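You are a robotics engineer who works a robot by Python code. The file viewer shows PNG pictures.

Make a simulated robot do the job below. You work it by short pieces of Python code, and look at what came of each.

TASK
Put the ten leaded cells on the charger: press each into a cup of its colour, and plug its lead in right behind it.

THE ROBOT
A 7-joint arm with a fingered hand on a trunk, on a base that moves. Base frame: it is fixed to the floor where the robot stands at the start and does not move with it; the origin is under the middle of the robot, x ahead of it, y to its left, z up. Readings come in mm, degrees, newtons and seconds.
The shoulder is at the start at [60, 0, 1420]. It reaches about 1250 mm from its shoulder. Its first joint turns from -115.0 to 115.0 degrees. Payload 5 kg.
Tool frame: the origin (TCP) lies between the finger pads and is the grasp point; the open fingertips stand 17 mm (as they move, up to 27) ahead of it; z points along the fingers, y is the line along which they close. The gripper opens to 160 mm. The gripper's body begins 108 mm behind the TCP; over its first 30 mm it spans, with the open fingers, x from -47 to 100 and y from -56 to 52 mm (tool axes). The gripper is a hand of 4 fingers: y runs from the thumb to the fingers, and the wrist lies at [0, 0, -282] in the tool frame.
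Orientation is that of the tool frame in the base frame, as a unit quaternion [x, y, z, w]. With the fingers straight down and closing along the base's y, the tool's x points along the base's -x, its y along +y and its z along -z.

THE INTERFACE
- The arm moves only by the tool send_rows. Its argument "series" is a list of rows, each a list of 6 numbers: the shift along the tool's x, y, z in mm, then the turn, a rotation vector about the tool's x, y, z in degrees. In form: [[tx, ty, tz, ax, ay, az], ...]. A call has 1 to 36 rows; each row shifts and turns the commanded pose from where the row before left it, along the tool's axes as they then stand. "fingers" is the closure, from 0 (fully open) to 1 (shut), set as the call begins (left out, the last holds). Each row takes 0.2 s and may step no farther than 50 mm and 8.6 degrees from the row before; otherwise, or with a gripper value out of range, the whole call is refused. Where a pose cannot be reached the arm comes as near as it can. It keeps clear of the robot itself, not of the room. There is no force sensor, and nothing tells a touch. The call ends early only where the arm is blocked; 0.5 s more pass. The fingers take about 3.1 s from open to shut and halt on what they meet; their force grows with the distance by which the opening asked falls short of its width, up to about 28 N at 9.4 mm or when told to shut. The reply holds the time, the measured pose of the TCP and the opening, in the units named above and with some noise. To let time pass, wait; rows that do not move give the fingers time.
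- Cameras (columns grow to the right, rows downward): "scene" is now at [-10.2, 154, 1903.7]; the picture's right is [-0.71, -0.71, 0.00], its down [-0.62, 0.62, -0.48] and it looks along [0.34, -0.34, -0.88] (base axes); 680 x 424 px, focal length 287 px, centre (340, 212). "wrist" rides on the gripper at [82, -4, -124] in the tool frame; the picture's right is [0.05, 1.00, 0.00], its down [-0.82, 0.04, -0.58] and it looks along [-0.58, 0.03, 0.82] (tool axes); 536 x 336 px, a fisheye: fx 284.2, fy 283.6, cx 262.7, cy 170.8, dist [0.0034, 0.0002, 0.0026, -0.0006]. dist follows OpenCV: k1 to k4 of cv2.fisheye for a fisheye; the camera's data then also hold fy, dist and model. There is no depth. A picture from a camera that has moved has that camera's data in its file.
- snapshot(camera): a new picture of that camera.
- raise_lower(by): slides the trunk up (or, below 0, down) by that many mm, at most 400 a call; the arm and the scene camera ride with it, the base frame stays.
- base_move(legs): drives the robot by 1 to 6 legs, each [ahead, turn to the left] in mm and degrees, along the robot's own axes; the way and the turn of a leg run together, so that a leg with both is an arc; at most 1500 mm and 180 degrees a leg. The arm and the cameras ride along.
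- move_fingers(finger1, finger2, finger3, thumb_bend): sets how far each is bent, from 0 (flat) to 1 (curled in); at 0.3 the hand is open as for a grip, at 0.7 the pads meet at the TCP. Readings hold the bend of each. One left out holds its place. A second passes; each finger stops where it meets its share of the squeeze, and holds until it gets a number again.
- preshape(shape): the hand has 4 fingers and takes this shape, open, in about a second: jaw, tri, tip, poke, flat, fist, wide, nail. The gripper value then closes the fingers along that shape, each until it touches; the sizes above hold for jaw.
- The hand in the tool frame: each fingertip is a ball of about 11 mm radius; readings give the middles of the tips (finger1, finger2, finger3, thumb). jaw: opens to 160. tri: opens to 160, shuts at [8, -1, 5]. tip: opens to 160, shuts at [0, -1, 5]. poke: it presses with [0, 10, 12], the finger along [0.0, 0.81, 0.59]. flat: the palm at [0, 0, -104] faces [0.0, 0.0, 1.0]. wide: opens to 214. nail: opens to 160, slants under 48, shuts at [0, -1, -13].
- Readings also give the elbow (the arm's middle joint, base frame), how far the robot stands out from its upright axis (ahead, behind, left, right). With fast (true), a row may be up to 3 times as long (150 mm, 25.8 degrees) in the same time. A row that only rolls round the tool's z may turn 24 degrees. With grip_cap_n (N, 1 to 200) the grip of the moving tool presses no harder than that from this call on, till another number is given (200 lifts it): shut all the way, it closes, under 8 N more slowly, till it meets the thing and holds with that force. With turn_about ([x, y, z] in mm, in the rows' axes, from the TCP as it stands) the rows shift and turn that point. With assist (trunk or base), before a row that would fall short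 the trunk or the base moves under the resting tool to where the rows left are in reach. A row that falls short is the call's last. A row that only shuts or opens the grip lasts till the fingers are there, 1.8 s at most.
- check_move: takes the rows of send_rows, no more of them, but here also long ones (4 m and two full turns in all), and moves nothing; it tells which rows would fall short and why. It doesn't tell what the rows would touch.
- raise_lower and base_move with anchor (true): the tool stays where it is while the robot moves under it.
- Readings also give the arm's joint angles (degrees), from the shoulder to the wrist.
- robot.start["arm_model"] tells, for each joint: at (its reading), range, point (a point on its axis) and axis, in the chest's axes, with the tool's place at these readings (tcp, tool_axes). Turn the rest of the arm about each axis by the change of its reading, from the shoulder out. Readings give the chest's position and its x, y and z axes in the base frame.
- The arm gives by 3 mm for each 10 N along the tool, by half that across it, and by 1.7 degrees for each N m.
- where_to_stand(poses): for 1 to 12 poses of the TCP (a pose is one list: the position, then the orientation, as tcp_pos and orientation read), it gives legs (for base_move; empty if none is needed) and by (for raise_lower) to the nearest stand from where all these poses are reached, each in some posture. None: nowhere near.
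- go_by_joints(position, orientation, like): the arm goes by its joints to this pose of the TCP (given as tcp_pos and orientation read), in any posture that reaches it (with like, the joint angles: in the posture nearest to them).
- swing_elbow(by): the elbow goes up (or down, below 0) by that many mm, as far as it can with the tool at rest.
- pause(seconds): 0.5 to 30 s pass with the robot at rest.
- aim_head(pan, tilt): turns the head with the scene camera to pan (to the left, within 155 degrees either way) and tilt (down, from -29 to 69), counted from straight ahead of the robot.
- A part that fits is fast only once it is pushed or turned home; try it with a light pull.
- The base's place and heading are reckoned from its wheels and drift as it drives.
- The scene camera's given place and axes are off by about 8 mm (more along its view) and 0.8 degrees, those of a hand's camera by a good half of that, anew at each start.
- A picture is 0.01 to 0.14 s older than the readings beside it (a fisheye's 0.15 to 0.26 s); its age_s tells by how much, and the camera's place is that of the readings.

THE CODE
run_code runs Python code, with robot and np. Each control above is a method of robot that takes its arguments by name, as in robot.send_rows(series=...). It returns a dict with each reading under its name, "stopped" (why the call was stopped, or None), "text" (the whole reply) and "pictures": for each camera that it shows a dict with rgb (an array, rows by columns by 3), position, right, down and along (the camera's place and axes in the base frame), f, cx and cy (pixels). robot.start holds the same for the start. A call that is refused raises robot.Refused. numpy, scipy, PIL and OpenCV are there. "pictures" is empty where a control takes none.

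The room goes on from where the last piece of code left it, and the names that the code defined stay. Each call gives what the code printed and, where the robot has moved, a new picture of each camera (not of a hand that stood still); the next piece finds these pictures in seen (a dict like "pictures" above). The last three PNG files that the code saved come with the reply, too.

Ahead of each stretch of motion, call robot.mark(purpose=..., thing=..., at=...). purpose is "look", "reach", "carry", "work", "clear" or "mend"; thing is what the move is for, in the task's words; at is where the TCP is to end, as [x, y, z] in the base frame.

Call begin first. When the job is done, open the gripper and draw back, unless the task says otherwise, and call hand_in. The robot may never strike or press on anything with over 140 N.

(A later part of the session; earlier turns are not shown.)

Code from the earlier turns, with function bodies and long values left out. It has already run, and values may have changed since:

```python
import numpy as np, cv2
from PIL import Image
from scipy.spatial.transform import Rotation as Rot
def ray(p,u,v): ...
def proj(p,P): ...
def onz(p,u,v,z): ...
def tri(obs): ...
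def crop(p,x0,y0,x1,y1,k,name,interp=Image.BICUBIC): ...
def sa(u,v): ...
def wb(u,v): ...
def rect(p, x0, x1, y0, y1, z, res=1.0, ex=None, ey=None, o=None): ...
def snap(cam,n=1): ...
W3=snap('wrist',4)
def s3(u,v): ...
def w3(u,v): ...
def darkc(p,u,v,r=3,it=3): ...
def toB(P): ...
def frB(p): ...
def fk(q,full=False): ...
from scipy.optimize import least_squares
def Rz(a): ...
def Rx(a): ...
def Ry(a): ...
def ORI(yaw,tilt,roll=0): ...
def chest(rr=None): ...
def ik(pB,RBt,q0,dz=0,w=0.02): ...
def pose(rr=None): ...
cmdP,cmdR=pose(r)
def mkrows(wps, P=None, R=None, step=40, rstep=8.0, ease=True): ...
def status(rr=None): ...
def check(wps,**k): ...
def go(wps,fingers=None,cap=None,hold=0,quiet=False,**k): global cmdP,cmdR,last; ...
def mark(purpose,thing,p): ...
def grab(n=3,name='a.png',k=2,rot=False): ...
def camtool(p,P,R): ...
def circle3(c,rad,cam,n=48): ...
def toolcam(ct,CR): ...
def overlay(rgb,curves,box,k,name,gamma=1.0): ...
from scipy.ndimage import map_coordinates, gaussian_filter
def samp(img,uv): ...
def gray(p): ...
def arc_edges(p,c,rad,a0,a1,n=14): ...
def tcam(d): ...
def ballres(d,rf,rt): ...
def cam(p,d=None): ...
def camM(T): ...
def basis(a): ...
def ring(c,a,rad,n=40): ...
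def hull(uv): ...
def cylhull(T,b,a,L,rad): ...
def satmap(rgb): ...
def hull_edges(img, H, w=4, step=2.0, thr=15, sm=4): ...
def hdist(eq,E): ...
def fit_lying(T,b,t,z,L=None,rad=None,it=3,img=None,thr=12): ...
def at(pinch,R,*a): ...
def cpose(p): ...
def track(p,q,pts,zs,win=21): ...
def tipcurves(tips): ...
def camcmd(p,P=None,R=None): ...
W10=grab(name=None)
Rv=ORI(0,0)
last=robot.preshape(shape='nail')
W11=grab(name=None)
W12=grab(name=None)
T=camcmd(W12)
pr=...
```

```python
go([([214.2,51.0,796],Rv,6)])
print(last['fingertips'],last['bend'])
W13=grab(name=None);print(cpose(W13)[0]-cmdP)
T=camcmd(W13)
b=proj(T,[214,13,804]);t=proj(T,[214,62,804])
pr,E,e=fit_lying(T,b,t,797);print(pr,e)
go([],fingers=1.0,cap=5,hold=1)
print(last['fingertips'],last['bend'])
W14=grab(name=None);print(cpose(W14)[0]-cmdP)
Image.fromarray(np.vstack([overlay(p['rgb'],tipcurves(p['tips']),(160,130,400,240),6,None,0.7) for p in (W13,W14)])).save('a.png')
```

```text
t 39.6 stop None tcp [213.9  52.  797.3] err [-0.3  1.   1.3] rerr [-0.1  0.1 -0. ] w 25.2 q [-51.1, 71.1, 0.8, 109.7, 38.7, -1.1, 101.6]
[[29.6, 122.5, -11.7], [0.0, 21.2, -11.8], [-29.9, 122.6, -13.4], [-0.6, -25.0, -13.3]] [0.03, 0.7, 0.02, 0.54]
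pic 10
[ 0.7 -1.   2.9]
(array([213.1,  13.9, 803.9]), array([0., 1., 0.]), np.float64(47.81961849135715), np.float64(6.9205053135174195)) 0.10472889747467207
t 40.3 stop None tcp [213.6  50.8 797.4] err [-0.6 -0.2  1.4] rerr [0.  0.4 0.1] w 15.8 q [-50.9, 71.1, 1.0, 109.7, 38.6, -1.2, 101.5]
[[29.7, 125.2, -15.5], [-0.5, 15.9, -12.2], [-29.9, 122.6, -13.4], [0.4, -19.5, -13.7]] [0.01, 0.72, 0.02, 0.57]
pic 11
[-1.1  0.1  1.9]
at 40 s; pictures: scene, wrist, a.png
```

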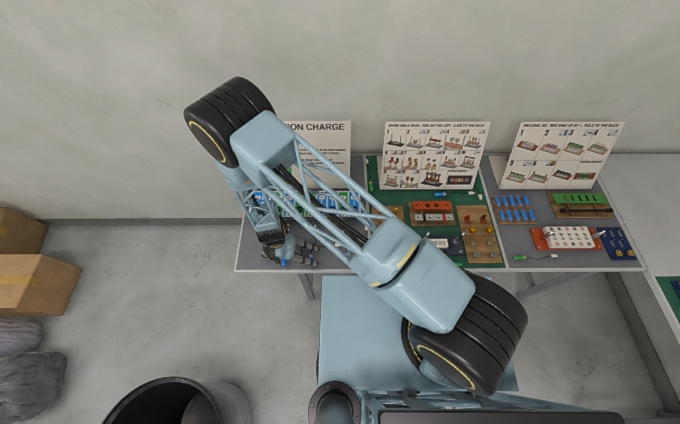

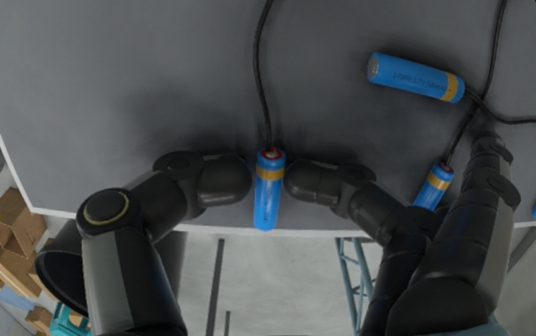

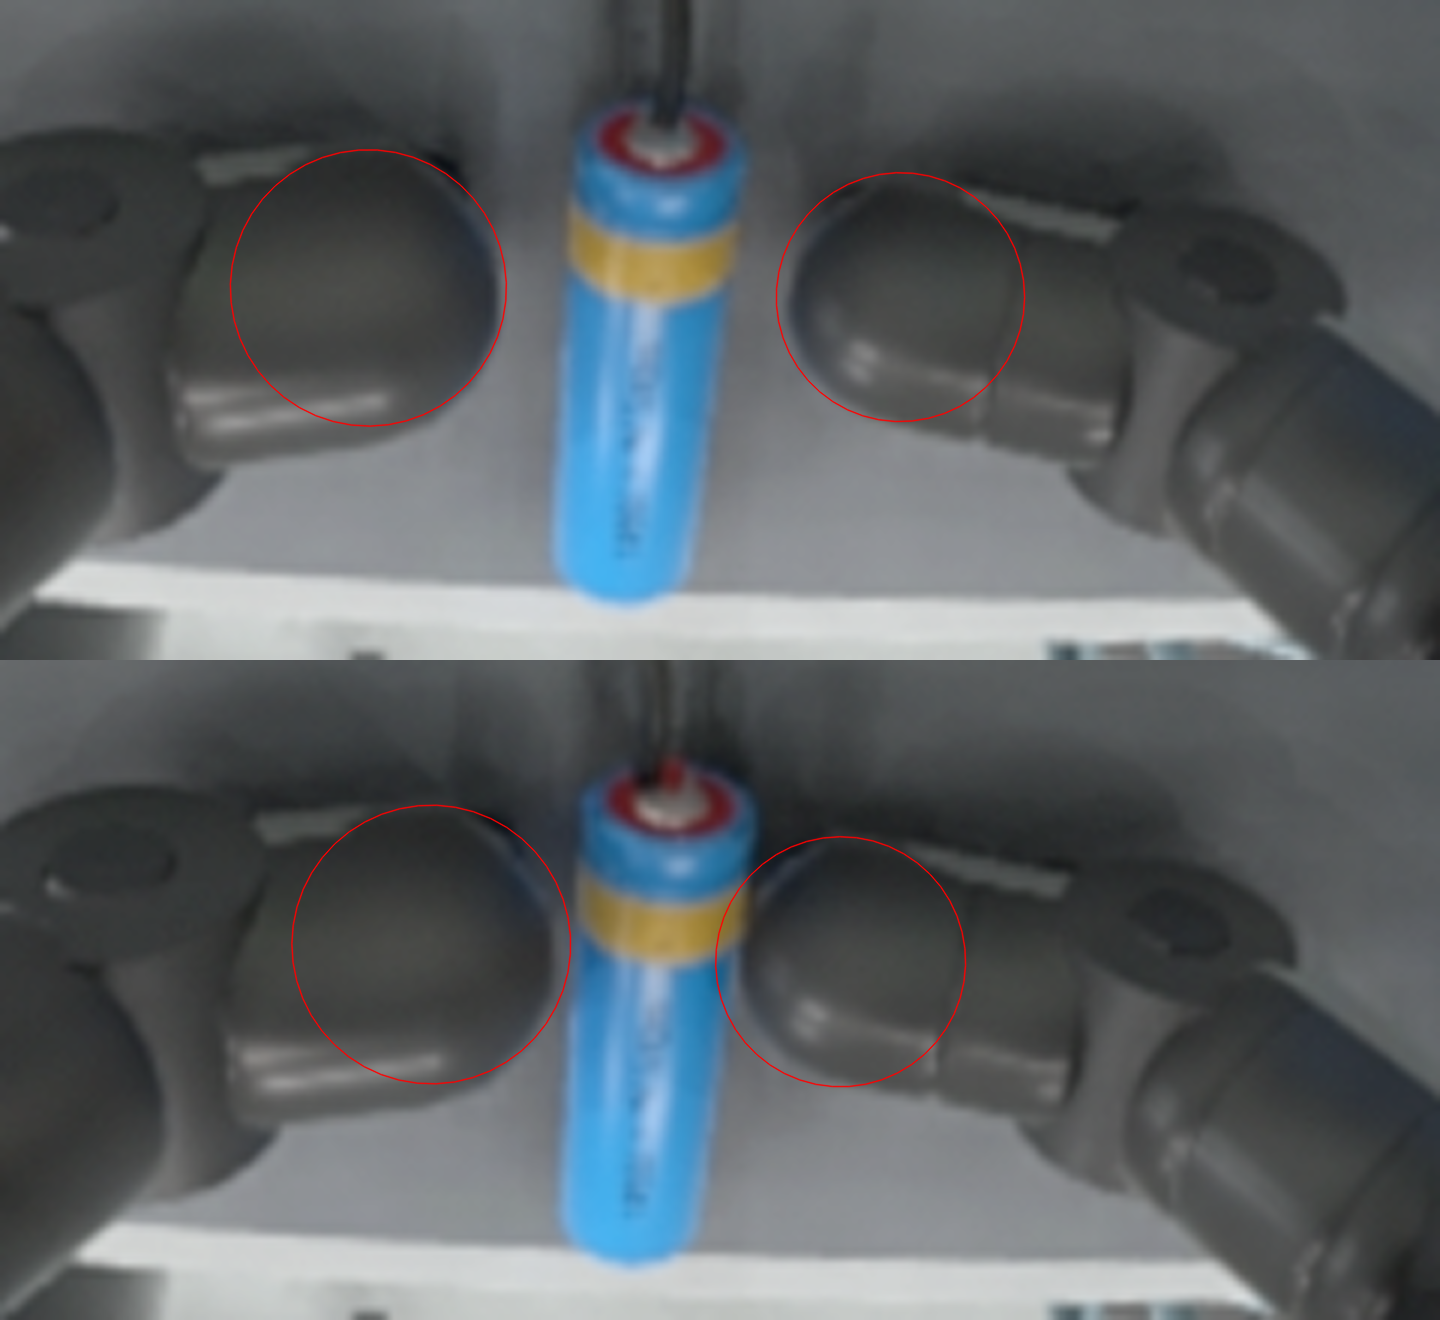

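```python
go([],hold=3)
print(last['fingertips'],last['bend'])
mark('carry','blue cell',cmdP+[0,0,24])
go([(cmdP+[0,0,24],cmdR,6)])
print(last['fingertips'],last['bend'])
W15=grab(name=None);print(cpose(W15)[0]-cmdP)
overlay(W15['rgb'],tipcurves(W15['tips']),(160,90,400,250),6,'a.png',0.7);
```

```text
t 41.5 stop None tcp [216.   51.8 799.8] err [1.8 0.8 3.8] rerr [-0.2 -1.2 -0. ] w 9.2 q [-53.3, 71.0, -1.3, 109.3, 39.5, 1.0, 102.2]
[[30.1, 115.8, -7.4], [-0.2, 13.7, -12.6], [-30.0, 117.1, -7.2], [-0.5, -19.3, -14.9]] [0.09, 0.73, 0.08, 0.58]
t 42.8 stop None tcp [212.2  51.4 820.7] err [-2.   0.4  0.7] rerr [0.1 0.3 0.1] w 8.8 q [-51.6, 68.4, 0.3, 111.6, 39.2, -0.3, 101.5]
[[30.2, 107.3, -1.9], [-0.1, 12.9, -12.1], [-30.6, 104.0, 0.4], [-0.5, -19.3, -14.9]] [0.16, 0.73, 0.17, 0.58]
pic 12
[-0.5 -2.   0.6]
at 43 s; pictures: scene, wrist, a.png
```

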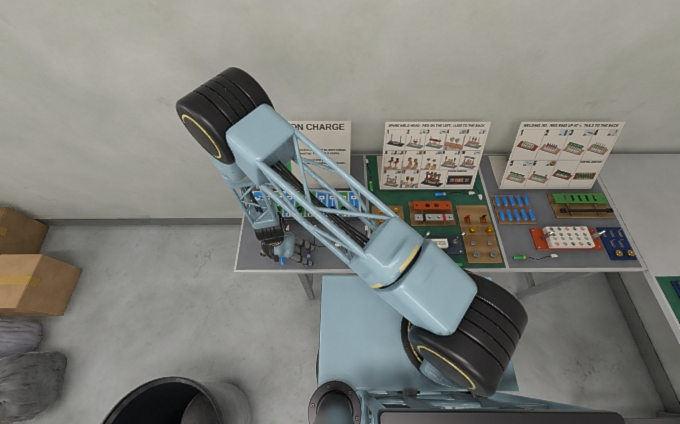

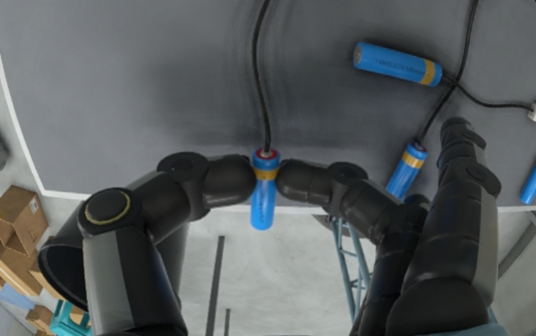

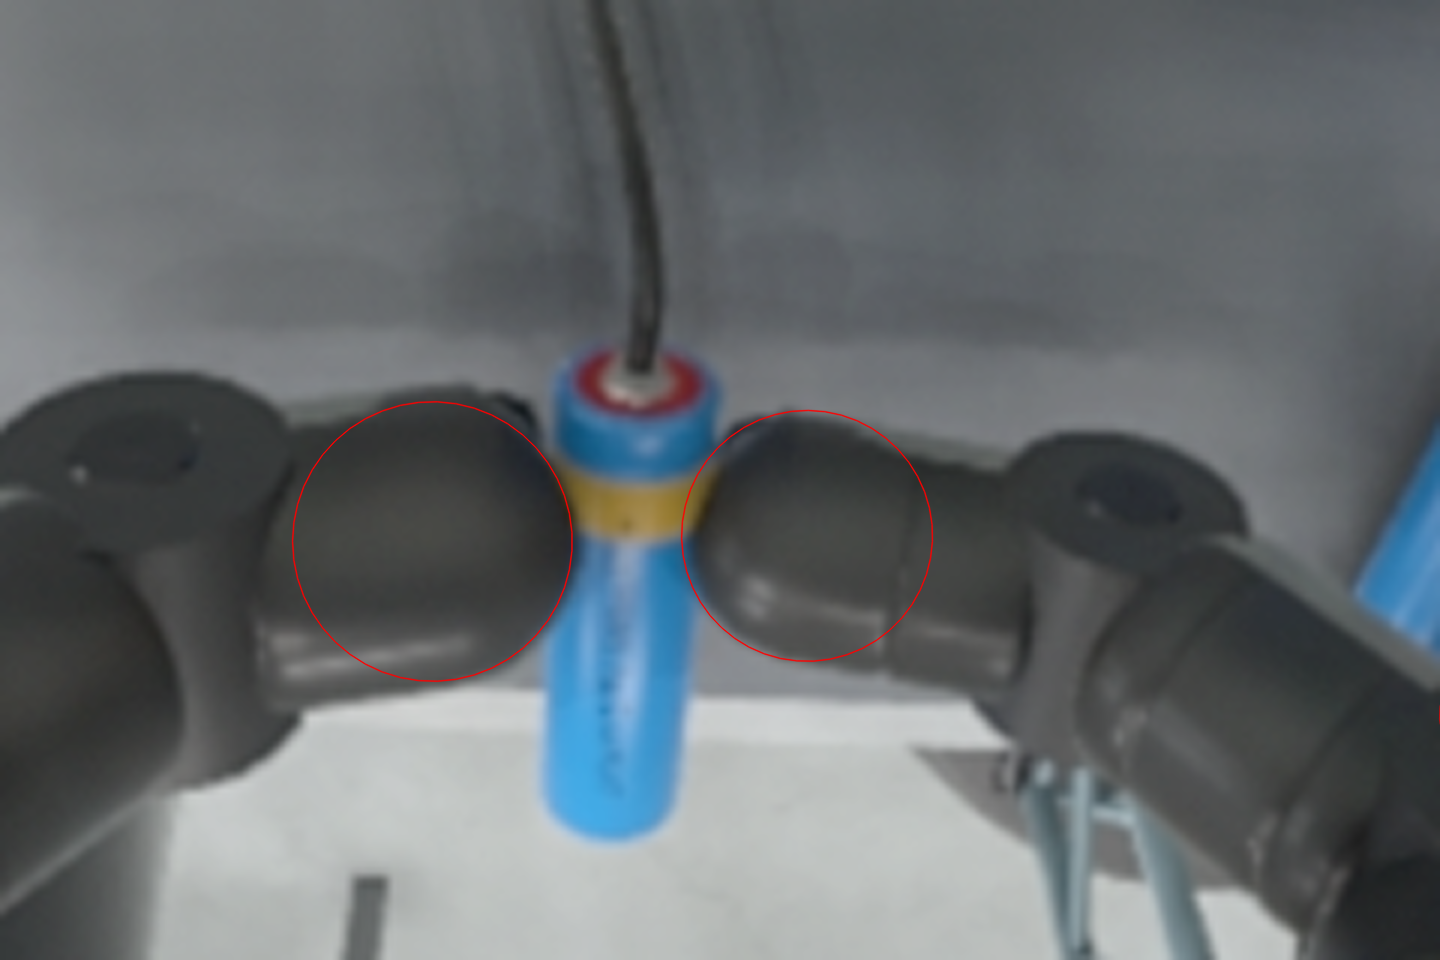

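```python
go([(cmdP+[0,0,16],cmdR,3)],fingers=1.0,cap=20)
print(last['fingertips'],last['bend'])
W16=grab(name=None);print(cpose(W16)[0]-cmdP)
overlay(W16['rgb'],tipcurves(W16['tips']),(160,90,400,250),6,'a.png',0.7);
S5=snap('scene',3);crop(S5,240,190,340,280,12,'b.png',Image.LANCZOS)
```

```text
t 44.4 stop None tcp [213.6  49.6 837.1] err [-0.6 -1.4  1.1] rerr [-0.   0.3  0.1] w 6.2 q [-52.0, 66.6, -0.1, 113.0, 39.4, 0.5, 101.5]
[[30.5, 94.3, 4.7], [0.3, 12.7, -11.5], [-29.5, 103.2, 2.3], [-0.1, -17.8, -13.6]] [0.26, 0.74, 0.18, 0.59]
pic 13
[ 0.5 -1.9  0.9]
at 44 s; pictures: scene, wrist, a.png, b.png
```

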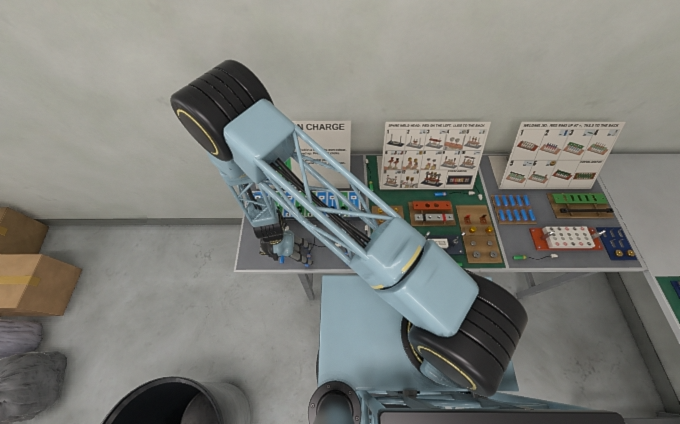

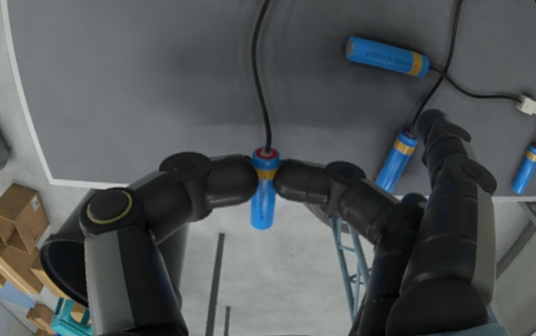

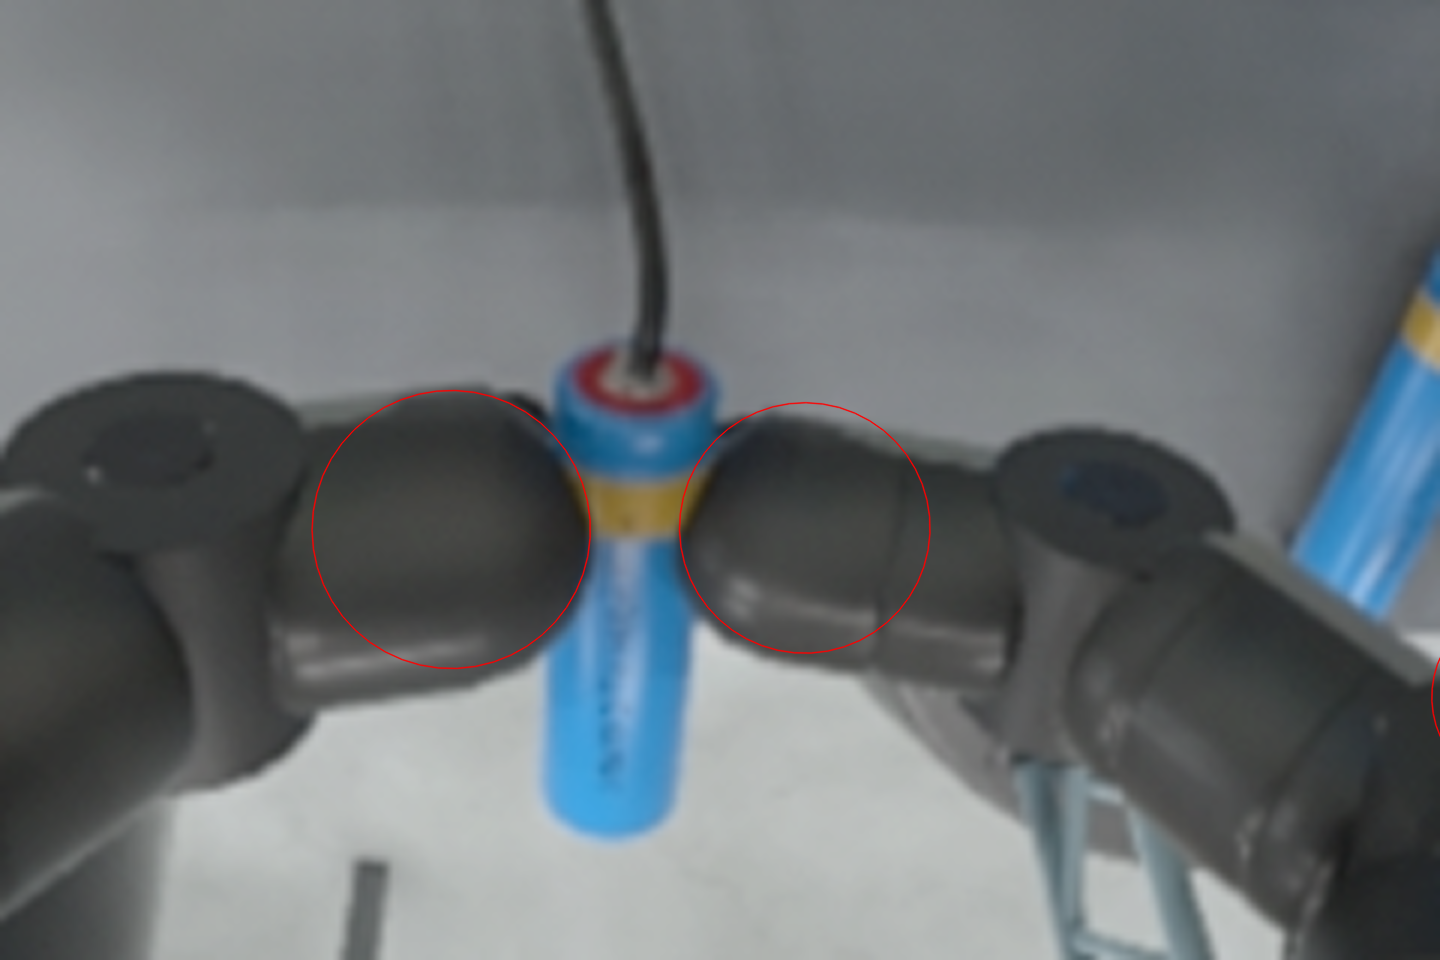

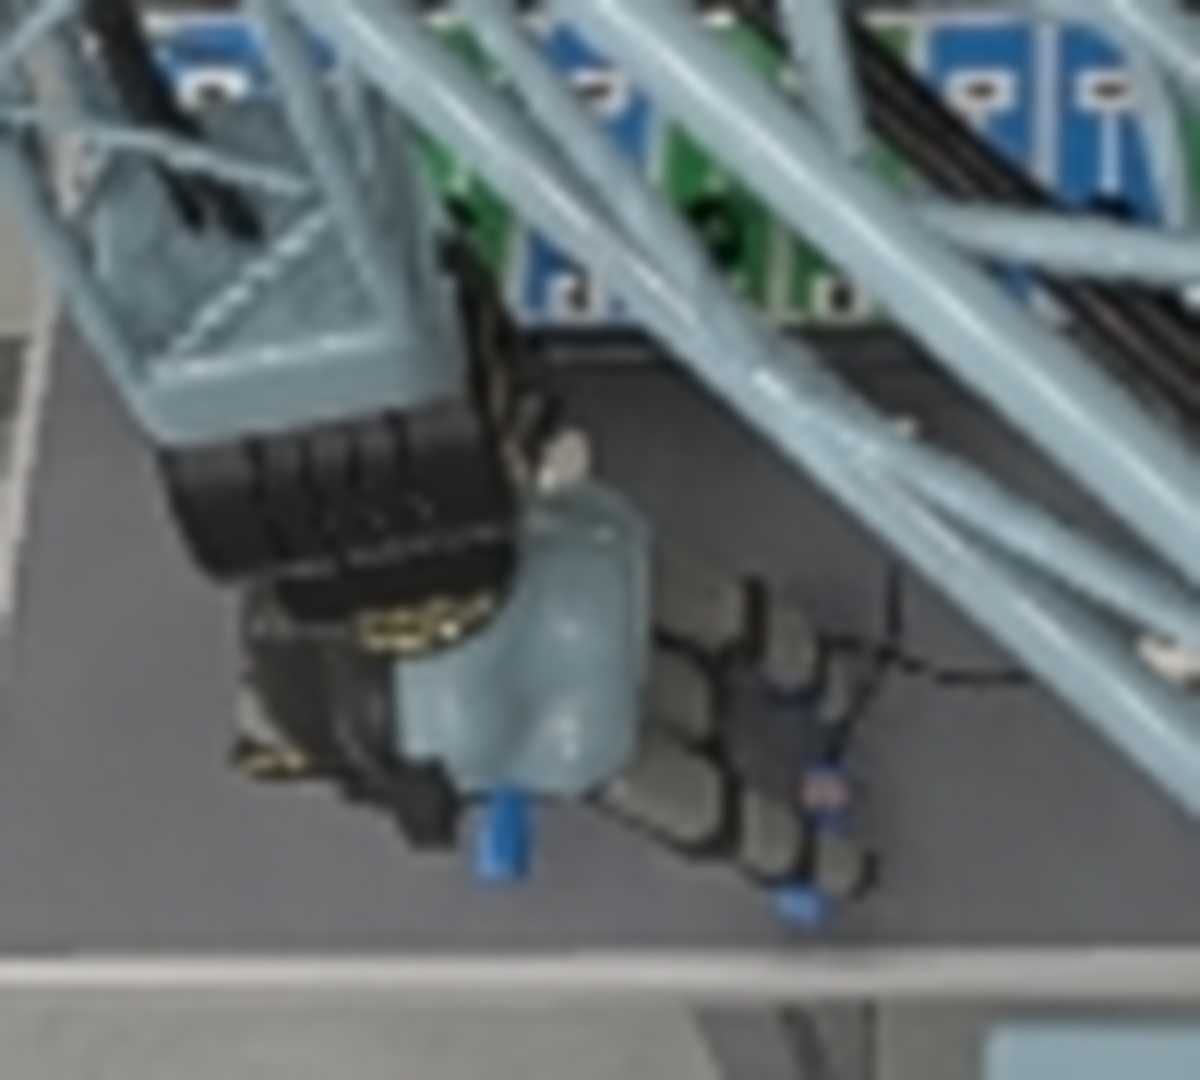

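```python
Ri=ORI(-35,90)
path=[([240,75,930],ORI(-8,22)),([440,205,985],Ri)]
check(path)
check(path+[([493,255,900],Ri),([493,255,878],Ri)])
qq=np.array(last['joint angles'])
for p,R in path+[([493,255,878],Ri),([268,255,878],Ri),([88,255,878],Ri)]:
    qq,e=ik(p,R,qq);print(p,qq,round(e,1))
```

```text
12 every row is in reach
fingertips at the last pose, as now bent (base frame): [[578.0, -124.0, 1015.0], [662.0, -120.0, 985.0], [570.0, -121.0, 955.0], [691.0, -122.0, 985.0]]
16 every row is in reach
fingertips at the last pose, as now bent (base frame): [[553.0, -193.0, 908.0], [638.0, -189.0, 878.0], [546.0, -190.0, 848.0], [667.0, -191.0, 878.0]]
[240, 75, 930] [-66.5  57.8  -8.2 125.   53.1 -17.2 106.8] 0.0
[440, 205, 985] [-73.2  85.3 -16.2 112.  101.  -70.3 103. ] 0.0
[493, 255, 878] [-67.4  98.7 -18.7  99.7  98.2 -68.3 105. ] 0.0
[268, 255, 878] [-70.   96.6 -11.8  76.7 106.7 -80.6  80.5] 0.0
[88, 255, 878] [-71.1 106.7  -9.1  40.  109.5 -92.6  56. ] 0.0
at 44 s; pictures: scene, wrist
```

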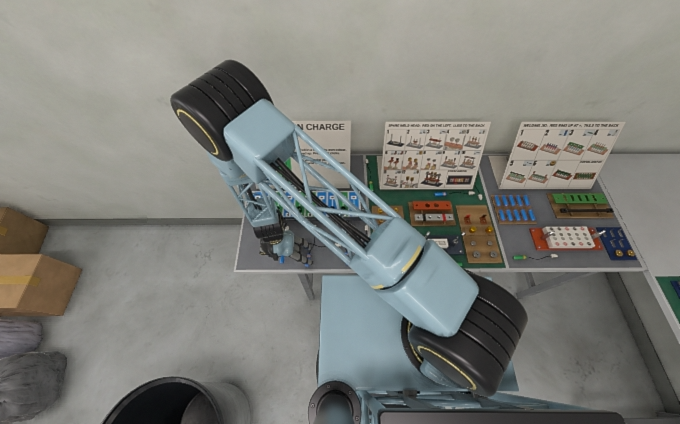

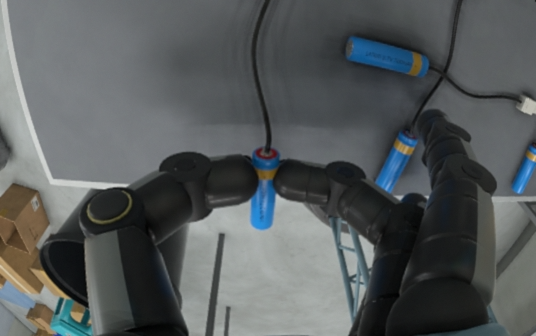

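```python
mark('carry','blue cell',[440,205,985])
go(path,step=25,rstep=6)
print(last['fingertips'],last['bend'],last['elbow'])
W17=grab(k=3);print(cpose(W17)[0]-cmdP)
S5=snap('scene',3);crop(S5,270,160,420,280,8,'b.png',Image.LANCZOS)
```

```text
t 48.2 stop None tcp [439.9 204.7 984.9] err [-0.1 -0.3 -0.1] rerr [-0.1  0.1 -0.1] w 6.0 q [-89.7, 92.2, -30.3, 112.3, 116.2, -51.9, 95.9]
[[30.5, 94.3, 4.7], [0.3, 12.7, -11.5], [-29.5, 103.2, 2.3], [-0.1, -17.8, -13.6]] [0.26, 0.74, 0.18, 0.59] [747.6, 412.2, 1361.6]
pic 14
[-0.3  0.6 -2.9]
at 49 s; pictures: scene, wrist, a.png, b.png
```

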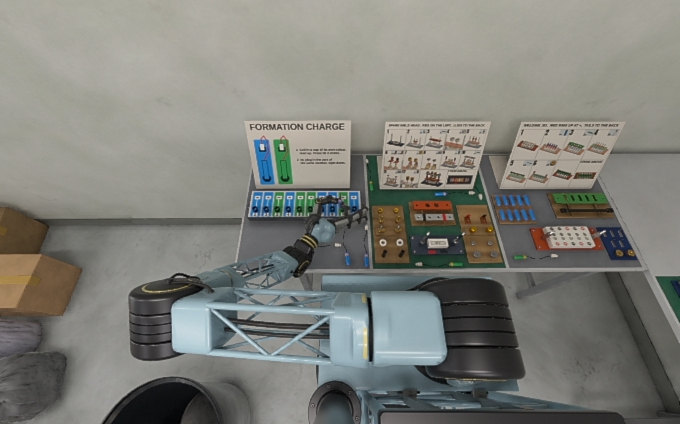

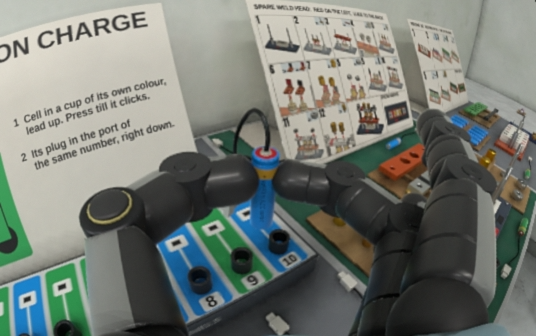

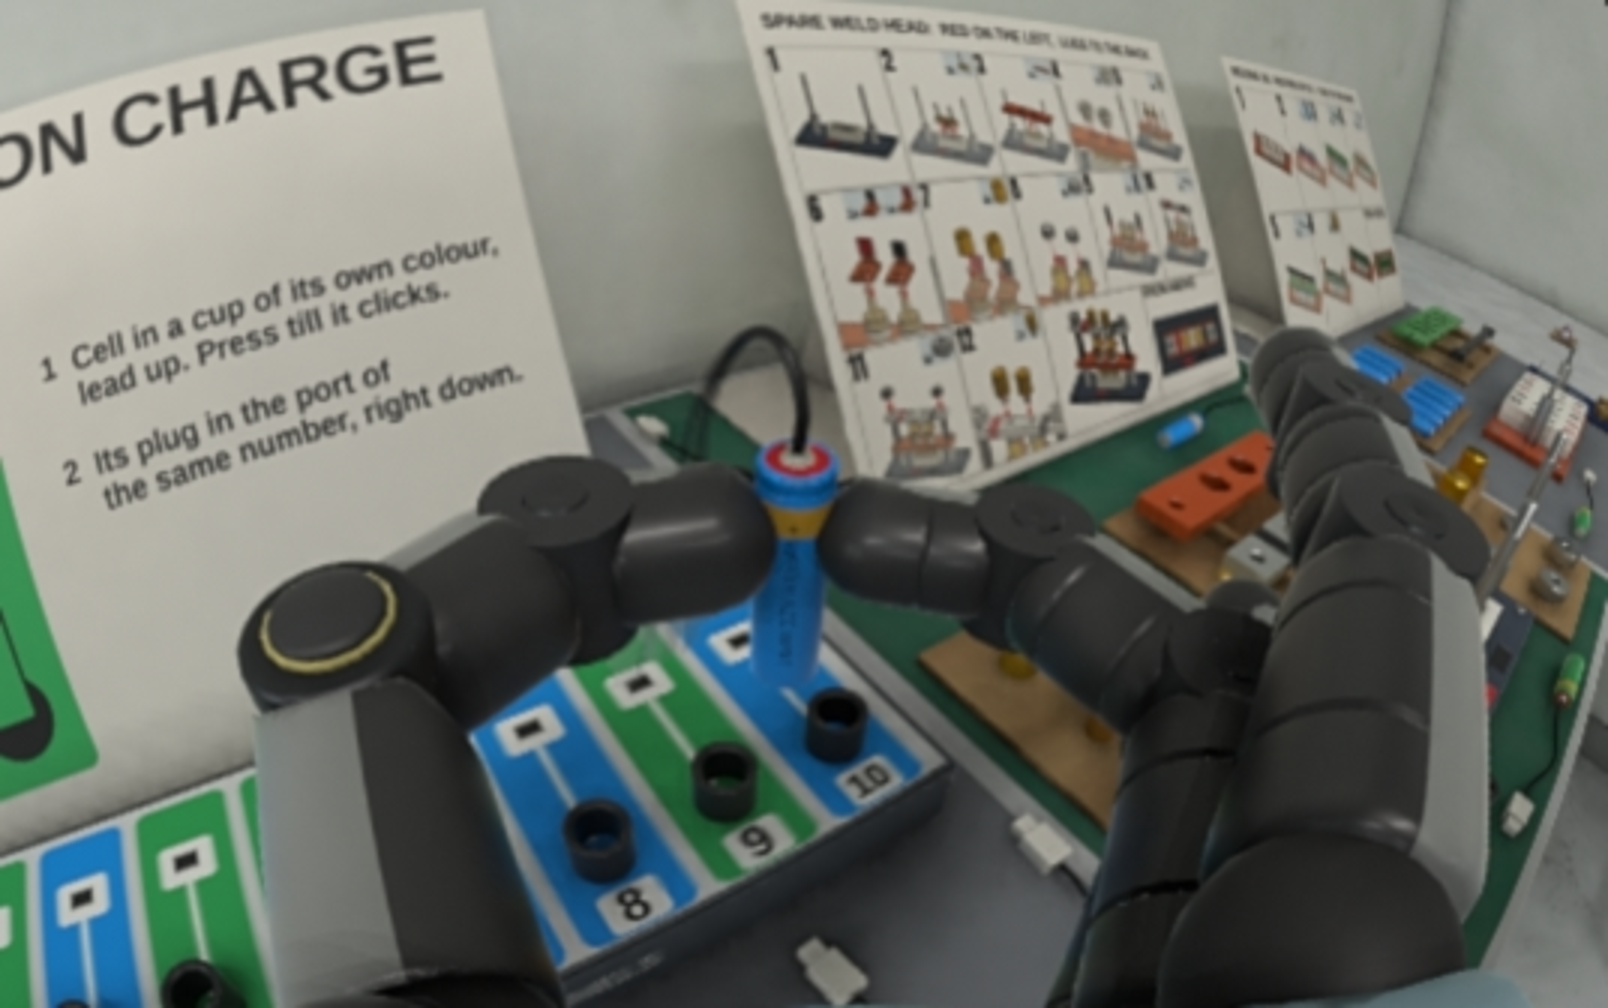

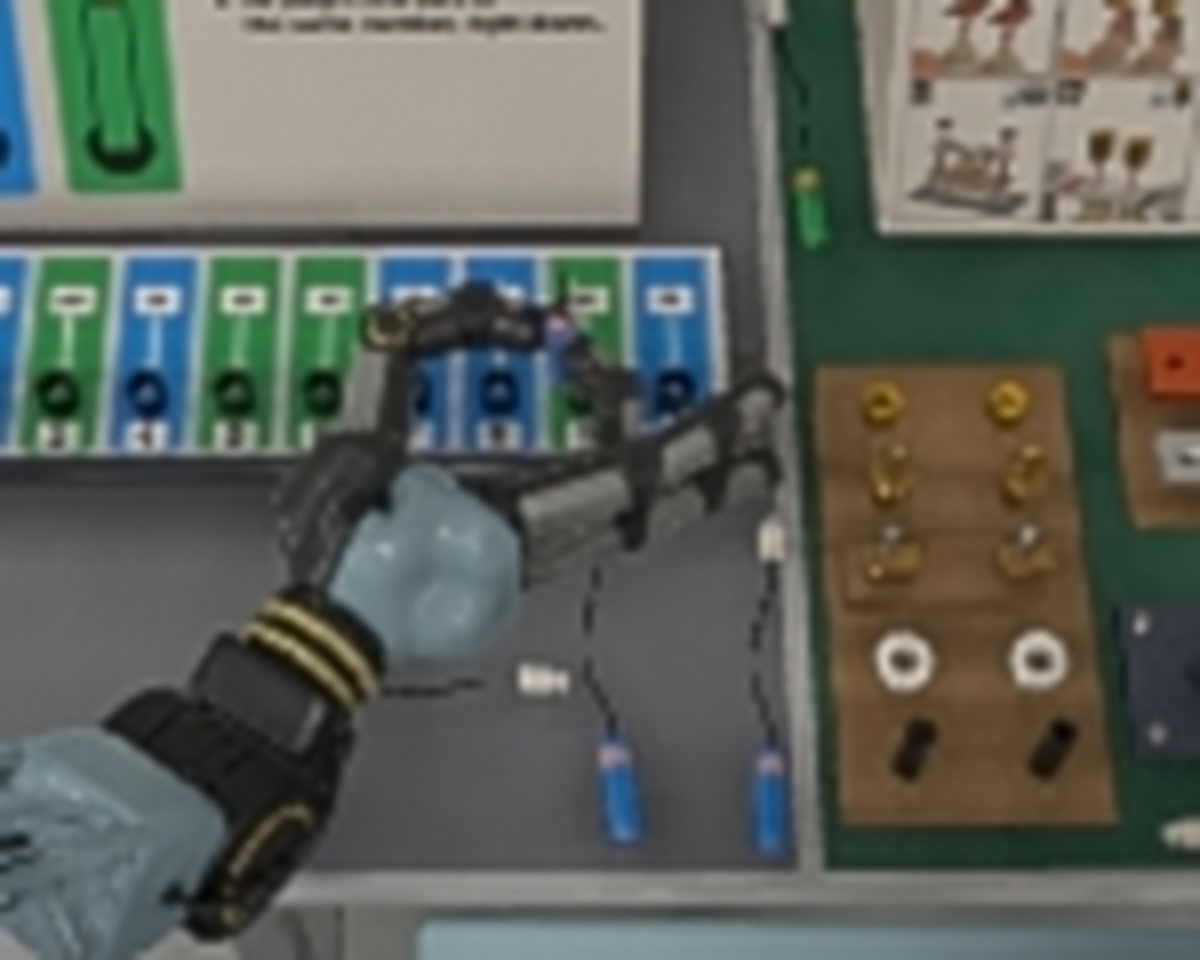

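```python
W18=grab(n=4,name=None)
crop(W18,130,90,390,336,5,'a.png',Image.LANCZOS)
S6=snap('scene',5);crop(S6,350,150,580,280,6,'b.png',Image.LANCZOS)
T3=cam(W3);T18=camcmd(W18)
A=rect(T3,330,540,205,365,844,0.2);B=rect(T18,330,540,205,365,844,0.2)
Image.fromarray(np.vstack([A,B])).save('c.png')
```

```text
pic 15
at 49 s; pictures: a.png, b.png, c.png
```

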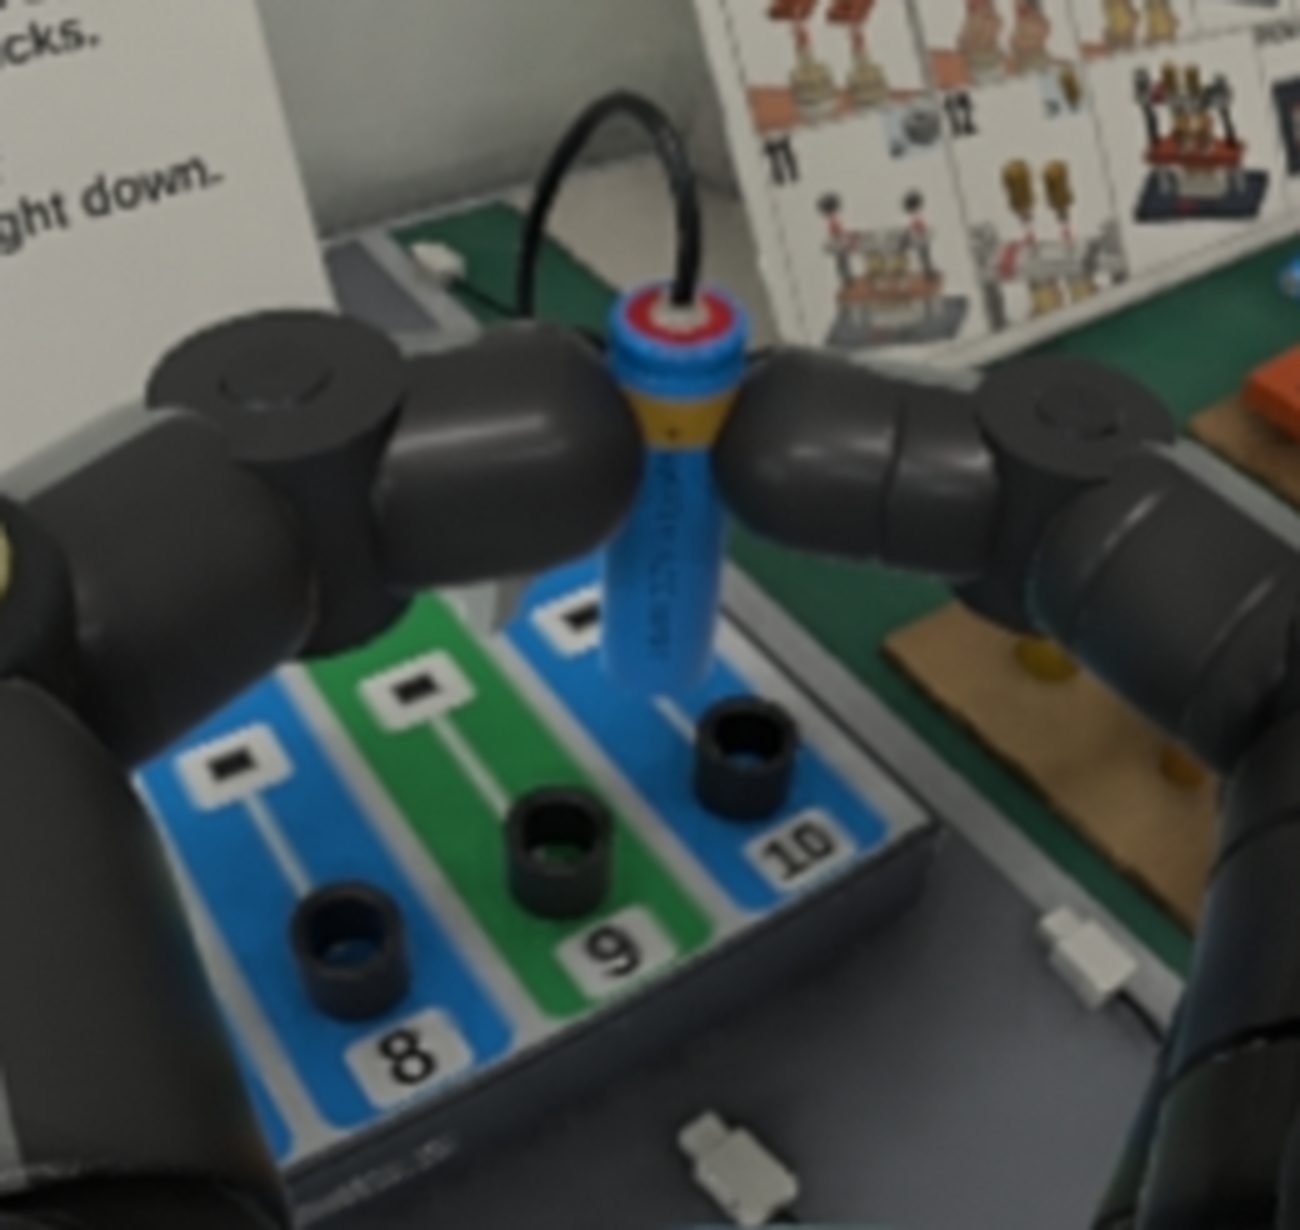

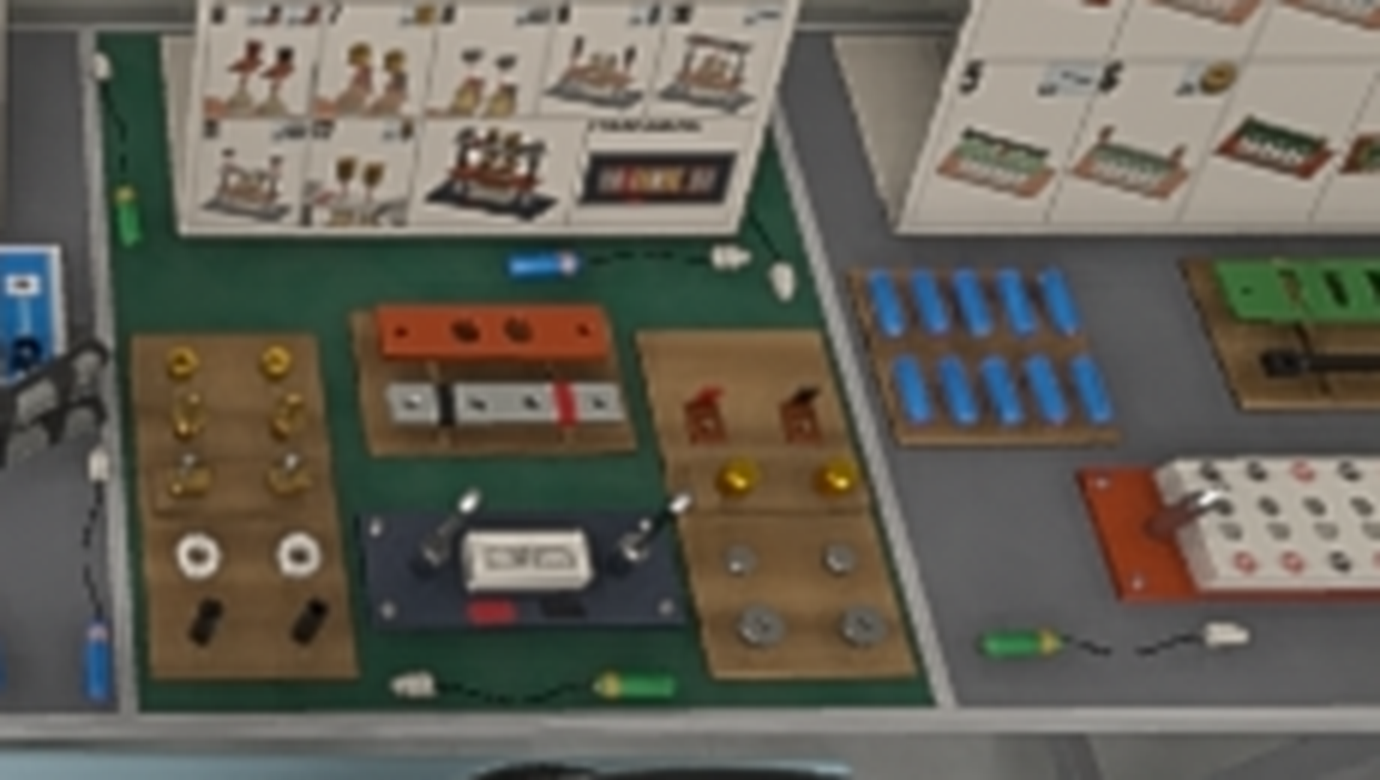

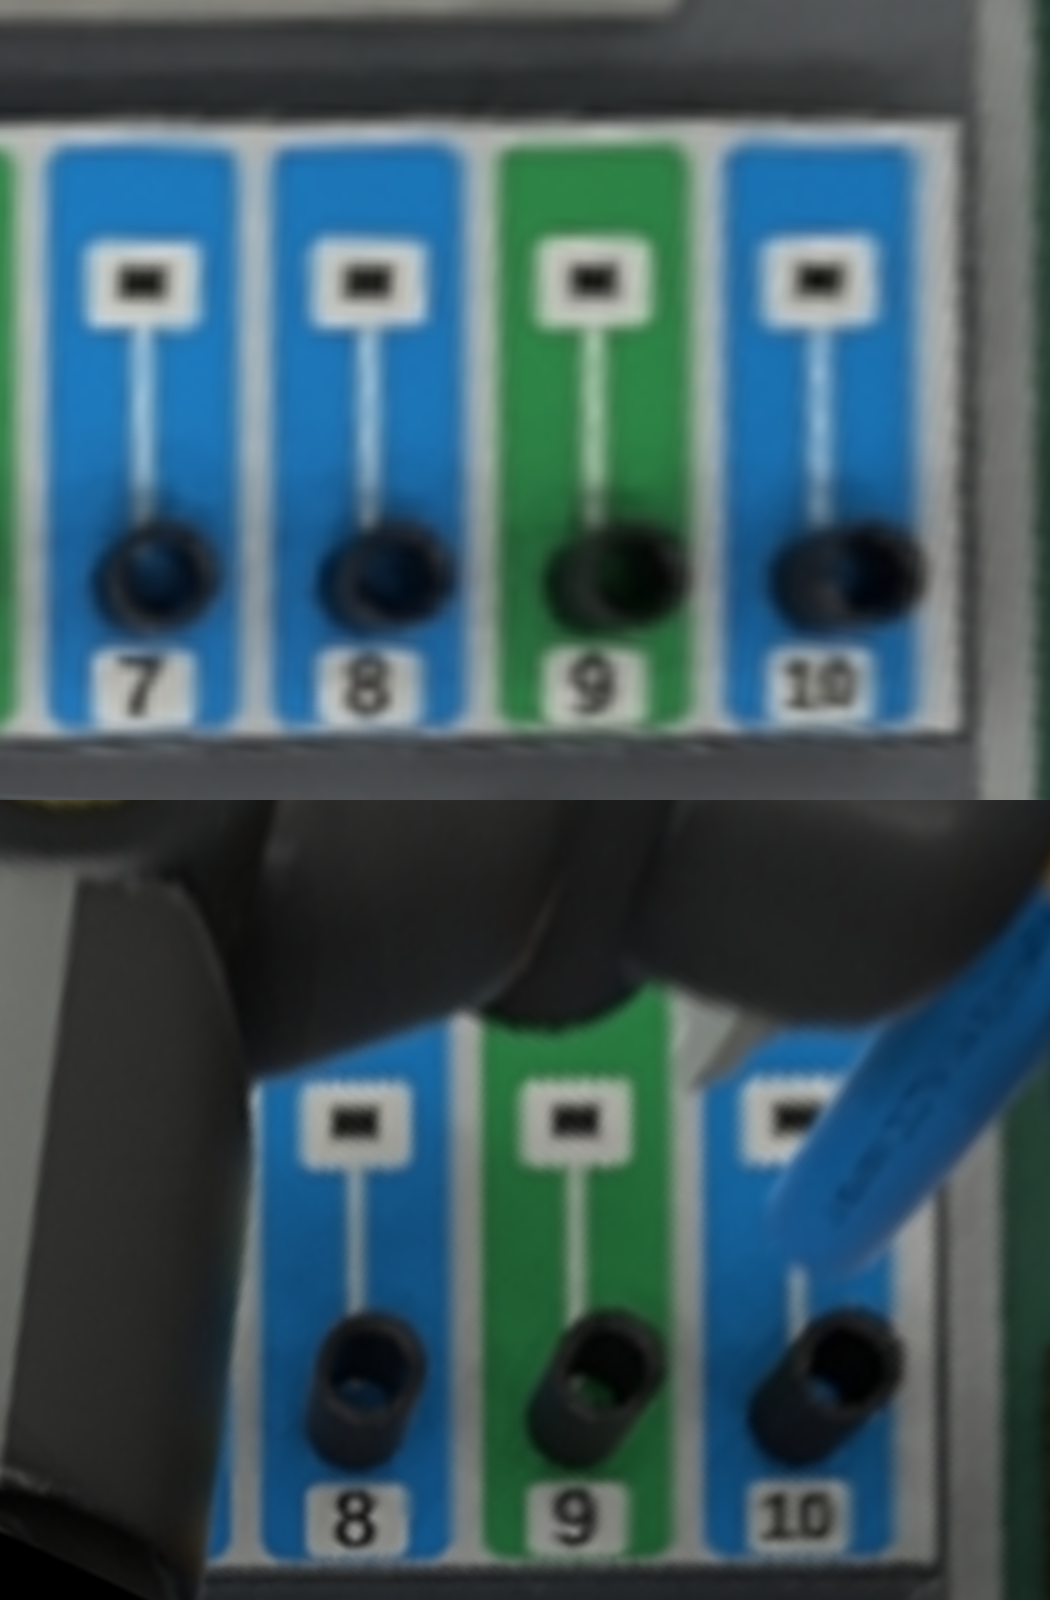

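```python
U0,VP,ZD=88.0,304.5,840.0
def UL(i): return U0+45*(i-1)
GEO=dict(lw=19.2,lb=27.0,lf=-89.0,fw=11.5,fh=8.8,sw=5.0,sh=3.5,bw=10.2,bt=-73.5,ln=2.0,cv=-60.0,ch=15.0,co=10.5,ci=7.6)
def deck_pts(G=GEO,lanes=range(1,11)):
    P=[];N=[];K=[]
    def add(u,v,nu,nv,k): P.append((u,VP+v,ZD));N.append((nu,nv,0));K.append(k)
    for i in lanes:
        u=UL(i)
        for sg in(-1,1):
            for v in np.arange(-82,22,4.): add(u+sg*G['lw'],v,-sg,0,'lw')
            for v in (-5,-2.5,0,2.5,5): add(u+sg*G['fw'],v,sg,0,'fw')
            for x in (-8,-6,-4,4,6,8): add(u+x,sg*G['fh'],0,sg,'fh')
            for v in (-1,0,1): add(u+sg*G['sw'],v,-sg,0,'sw')
            for x in (-2.5,-1,1,2.5): add(u+x,sg*G['sh'],0,-sg,'sh')
            for v in (-78,-80,-82,-84): add(u+sg*G['bw'],v,sg,0,'bw')
        for x in np.arange(-14,15,3.5): add(u+x,G['lb'],0,-1,'lb')
        for x in (-6,-3,0,3,6): add(u+x,G['bt'],0,1,'bt')
    return np.array(P),np.array(N,float),np.array(K)
def movecam(T,x,c=None):
    # x: shift, rotvec(deg) in bench axes about point c
    c=T['position'] if c is None else c;Q=Rot.from_rotvec(np.radians(x[3:6])).as_matrix()
    T2=toolcam(c+Q@(T['position']-c)+x[:3],Q@camM(T));T2['rgb']=T.get('rgb');return T2
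def find_edges(T,P,N,w,img,minc=45,minb=75):
    uv=proj(T,P);t=np.cross(N,[0,0,1.]);tt=proj(T,P+t*.2)-uv;tt/=np.linalg.norm(tt,axis=1)[:,None]
    n=np.c_[tt[:,1],-tt[:,0]];nn=proj(T,P+N*.2)-uv;sc=np.sum(n*nn,1);n*=np.sign(sc)[:,None];sc=np.abs(sc)/.2
    ok=(uv[:,0]>4)&(uv[:,0]<531)&(uv[:,1]>4)&(uv[:,1]<331)&((P-T['position'])@T['along']>20)
    s_=np.arange(-w-2,w+2.01,.1)
    V=samp(img,uv[:,None,:]+s_[None,:,None]*n[:,None,:])
    dv=-gaussian_filter(np.gradient(V,.1,axis=1),(0,4));dv[:,:20]=0;dv[:,-20:]=0
    k=dv.argmax(1);ii=np.arange(len(P));hi=V[ii,np.maximum(k-15,0)];lo=V[ii,np.minimum(k+15,len(s_)-1)]
    ok&=(hi-lo>minc)&(hi>minb)&(k>20)&(k<len(s_)-21)
    return ok,uv+s_[k][:,None]*n,n,sc
def locate(T0,ws=(7,4,2.5,1.5),sp=2.5,sr=0.6,verbose=True,mask=None,G=GEO):
    img=T0['rgb'][...,0].astype(float);P,N,K=deck_pts(G);c=T0['position']+150*T0['along']
    x=np.zeros(6)
    for j,w in enumerate(ws):
        T=movecam(T0,x,c);ok,E,n,sc=find_edges(T,P,N,w,img)
        if mask is not None: ok&=samp(mask.astype(float),E)<.01
        f=lambda x:np.r_[np.sum((proj(movecam(T0,x,c),P[ok])-E[ok])*n[ok],1)/.5,x[:3]/sp,x[3:]/sr]
        o=least_squares(f,x,loss='cauchy',f_scale=2.0 if j<1 else 1.0);x=o.x
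    res=o.fun[:-6]*.5;T=movecam(T0,x,c)
    T['fit']=(P[ok],E[ok],n[ok],K[ok],res,sc[ok]);T['x']=x
    if verbose: print('locate n',ok.sum(),'inl',(abs(res)<.6).sum(),'med %.2f'%np.median(abs(res)),'x',np.round(x,2).tolist())
    return T
def deck_curves(T,lanes=range(1,11),G=GEO):
    cv=[]
    def rc(u,v0,v1,hw):
        c=np.array([[u-hw,v0],[u+hw,v0],[u+hw,v1],[u-hw,v1],[u-hw,v0]]);q=np.vstack([np.linspace(c[i],c[i+1],8) for i in range(4)])
        return proj(T,np.c_[q[:,0],q[:,1]+VP,np.full(len(q),ZD)])
    for i in lanes:
        u=UL(i)
        if (np.array([u,VP,ZD])-T['position'])@T['along']<20: continue
        cv+=[rc(u,-G['fh'],G['fh'],G['fw']),rc(u,-G['sh'],G['sh'],G['sw']),rc(u,G['lf'],G['lb'],G['lw'])]
        for z,rr in((0,'co'),(G['ch'],'co'),(G['ch'],'ci')): cv.append((proj(T,ring([u,VP+G['cv'],ZD+z],[0,0,1],G[rr])),(255,255,0)))
    return cv
L18=locate(camcmd(W18));L3=locate(cam(W3),ws=(4,3,2,1.5))
for L in (L18,L3):
    P,E,n,K,res,sc=L['fit']
    print({k:(int((K==k).sum()),round(float(np.median(-res[K==k]/sc[K==k])),2)) for k in set(K.tolist())})
overlay(W18['rgb'],deck_curves(L18),(150,190,330,336),8,'a.png',0.6);
```

```text
locate n 469 inl 459 med 0.20 x [2.03, -0.35, 0.55, 0.1, 0.48, -0.14]
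locate n 1093 inl 1081 med 0.10 x [0.49, -3.88, -4.17, 0.08, 0.16, -0.19]
{'fw': (45, -0.01), 'lw': (244, -0.0), 'bt': (13, 0.11), 'sw': (27, 0.36), 'lb': (20, -0.45), 'bw': (24, 0.26), 'fh': (57, 0.0), 'sh': (39, 0.48)}
{'fw': (100, -0.0), 'lw': (520, 0.0), 'bt': (43, 0.63), 'sw': (60, 0.51), 'bw': (80, 0.15), 'lb': (90, -0.16), 'fh': (120, 0.01), 'sh': (80, 0.36)}
at 49 s; pictures: a.png
```

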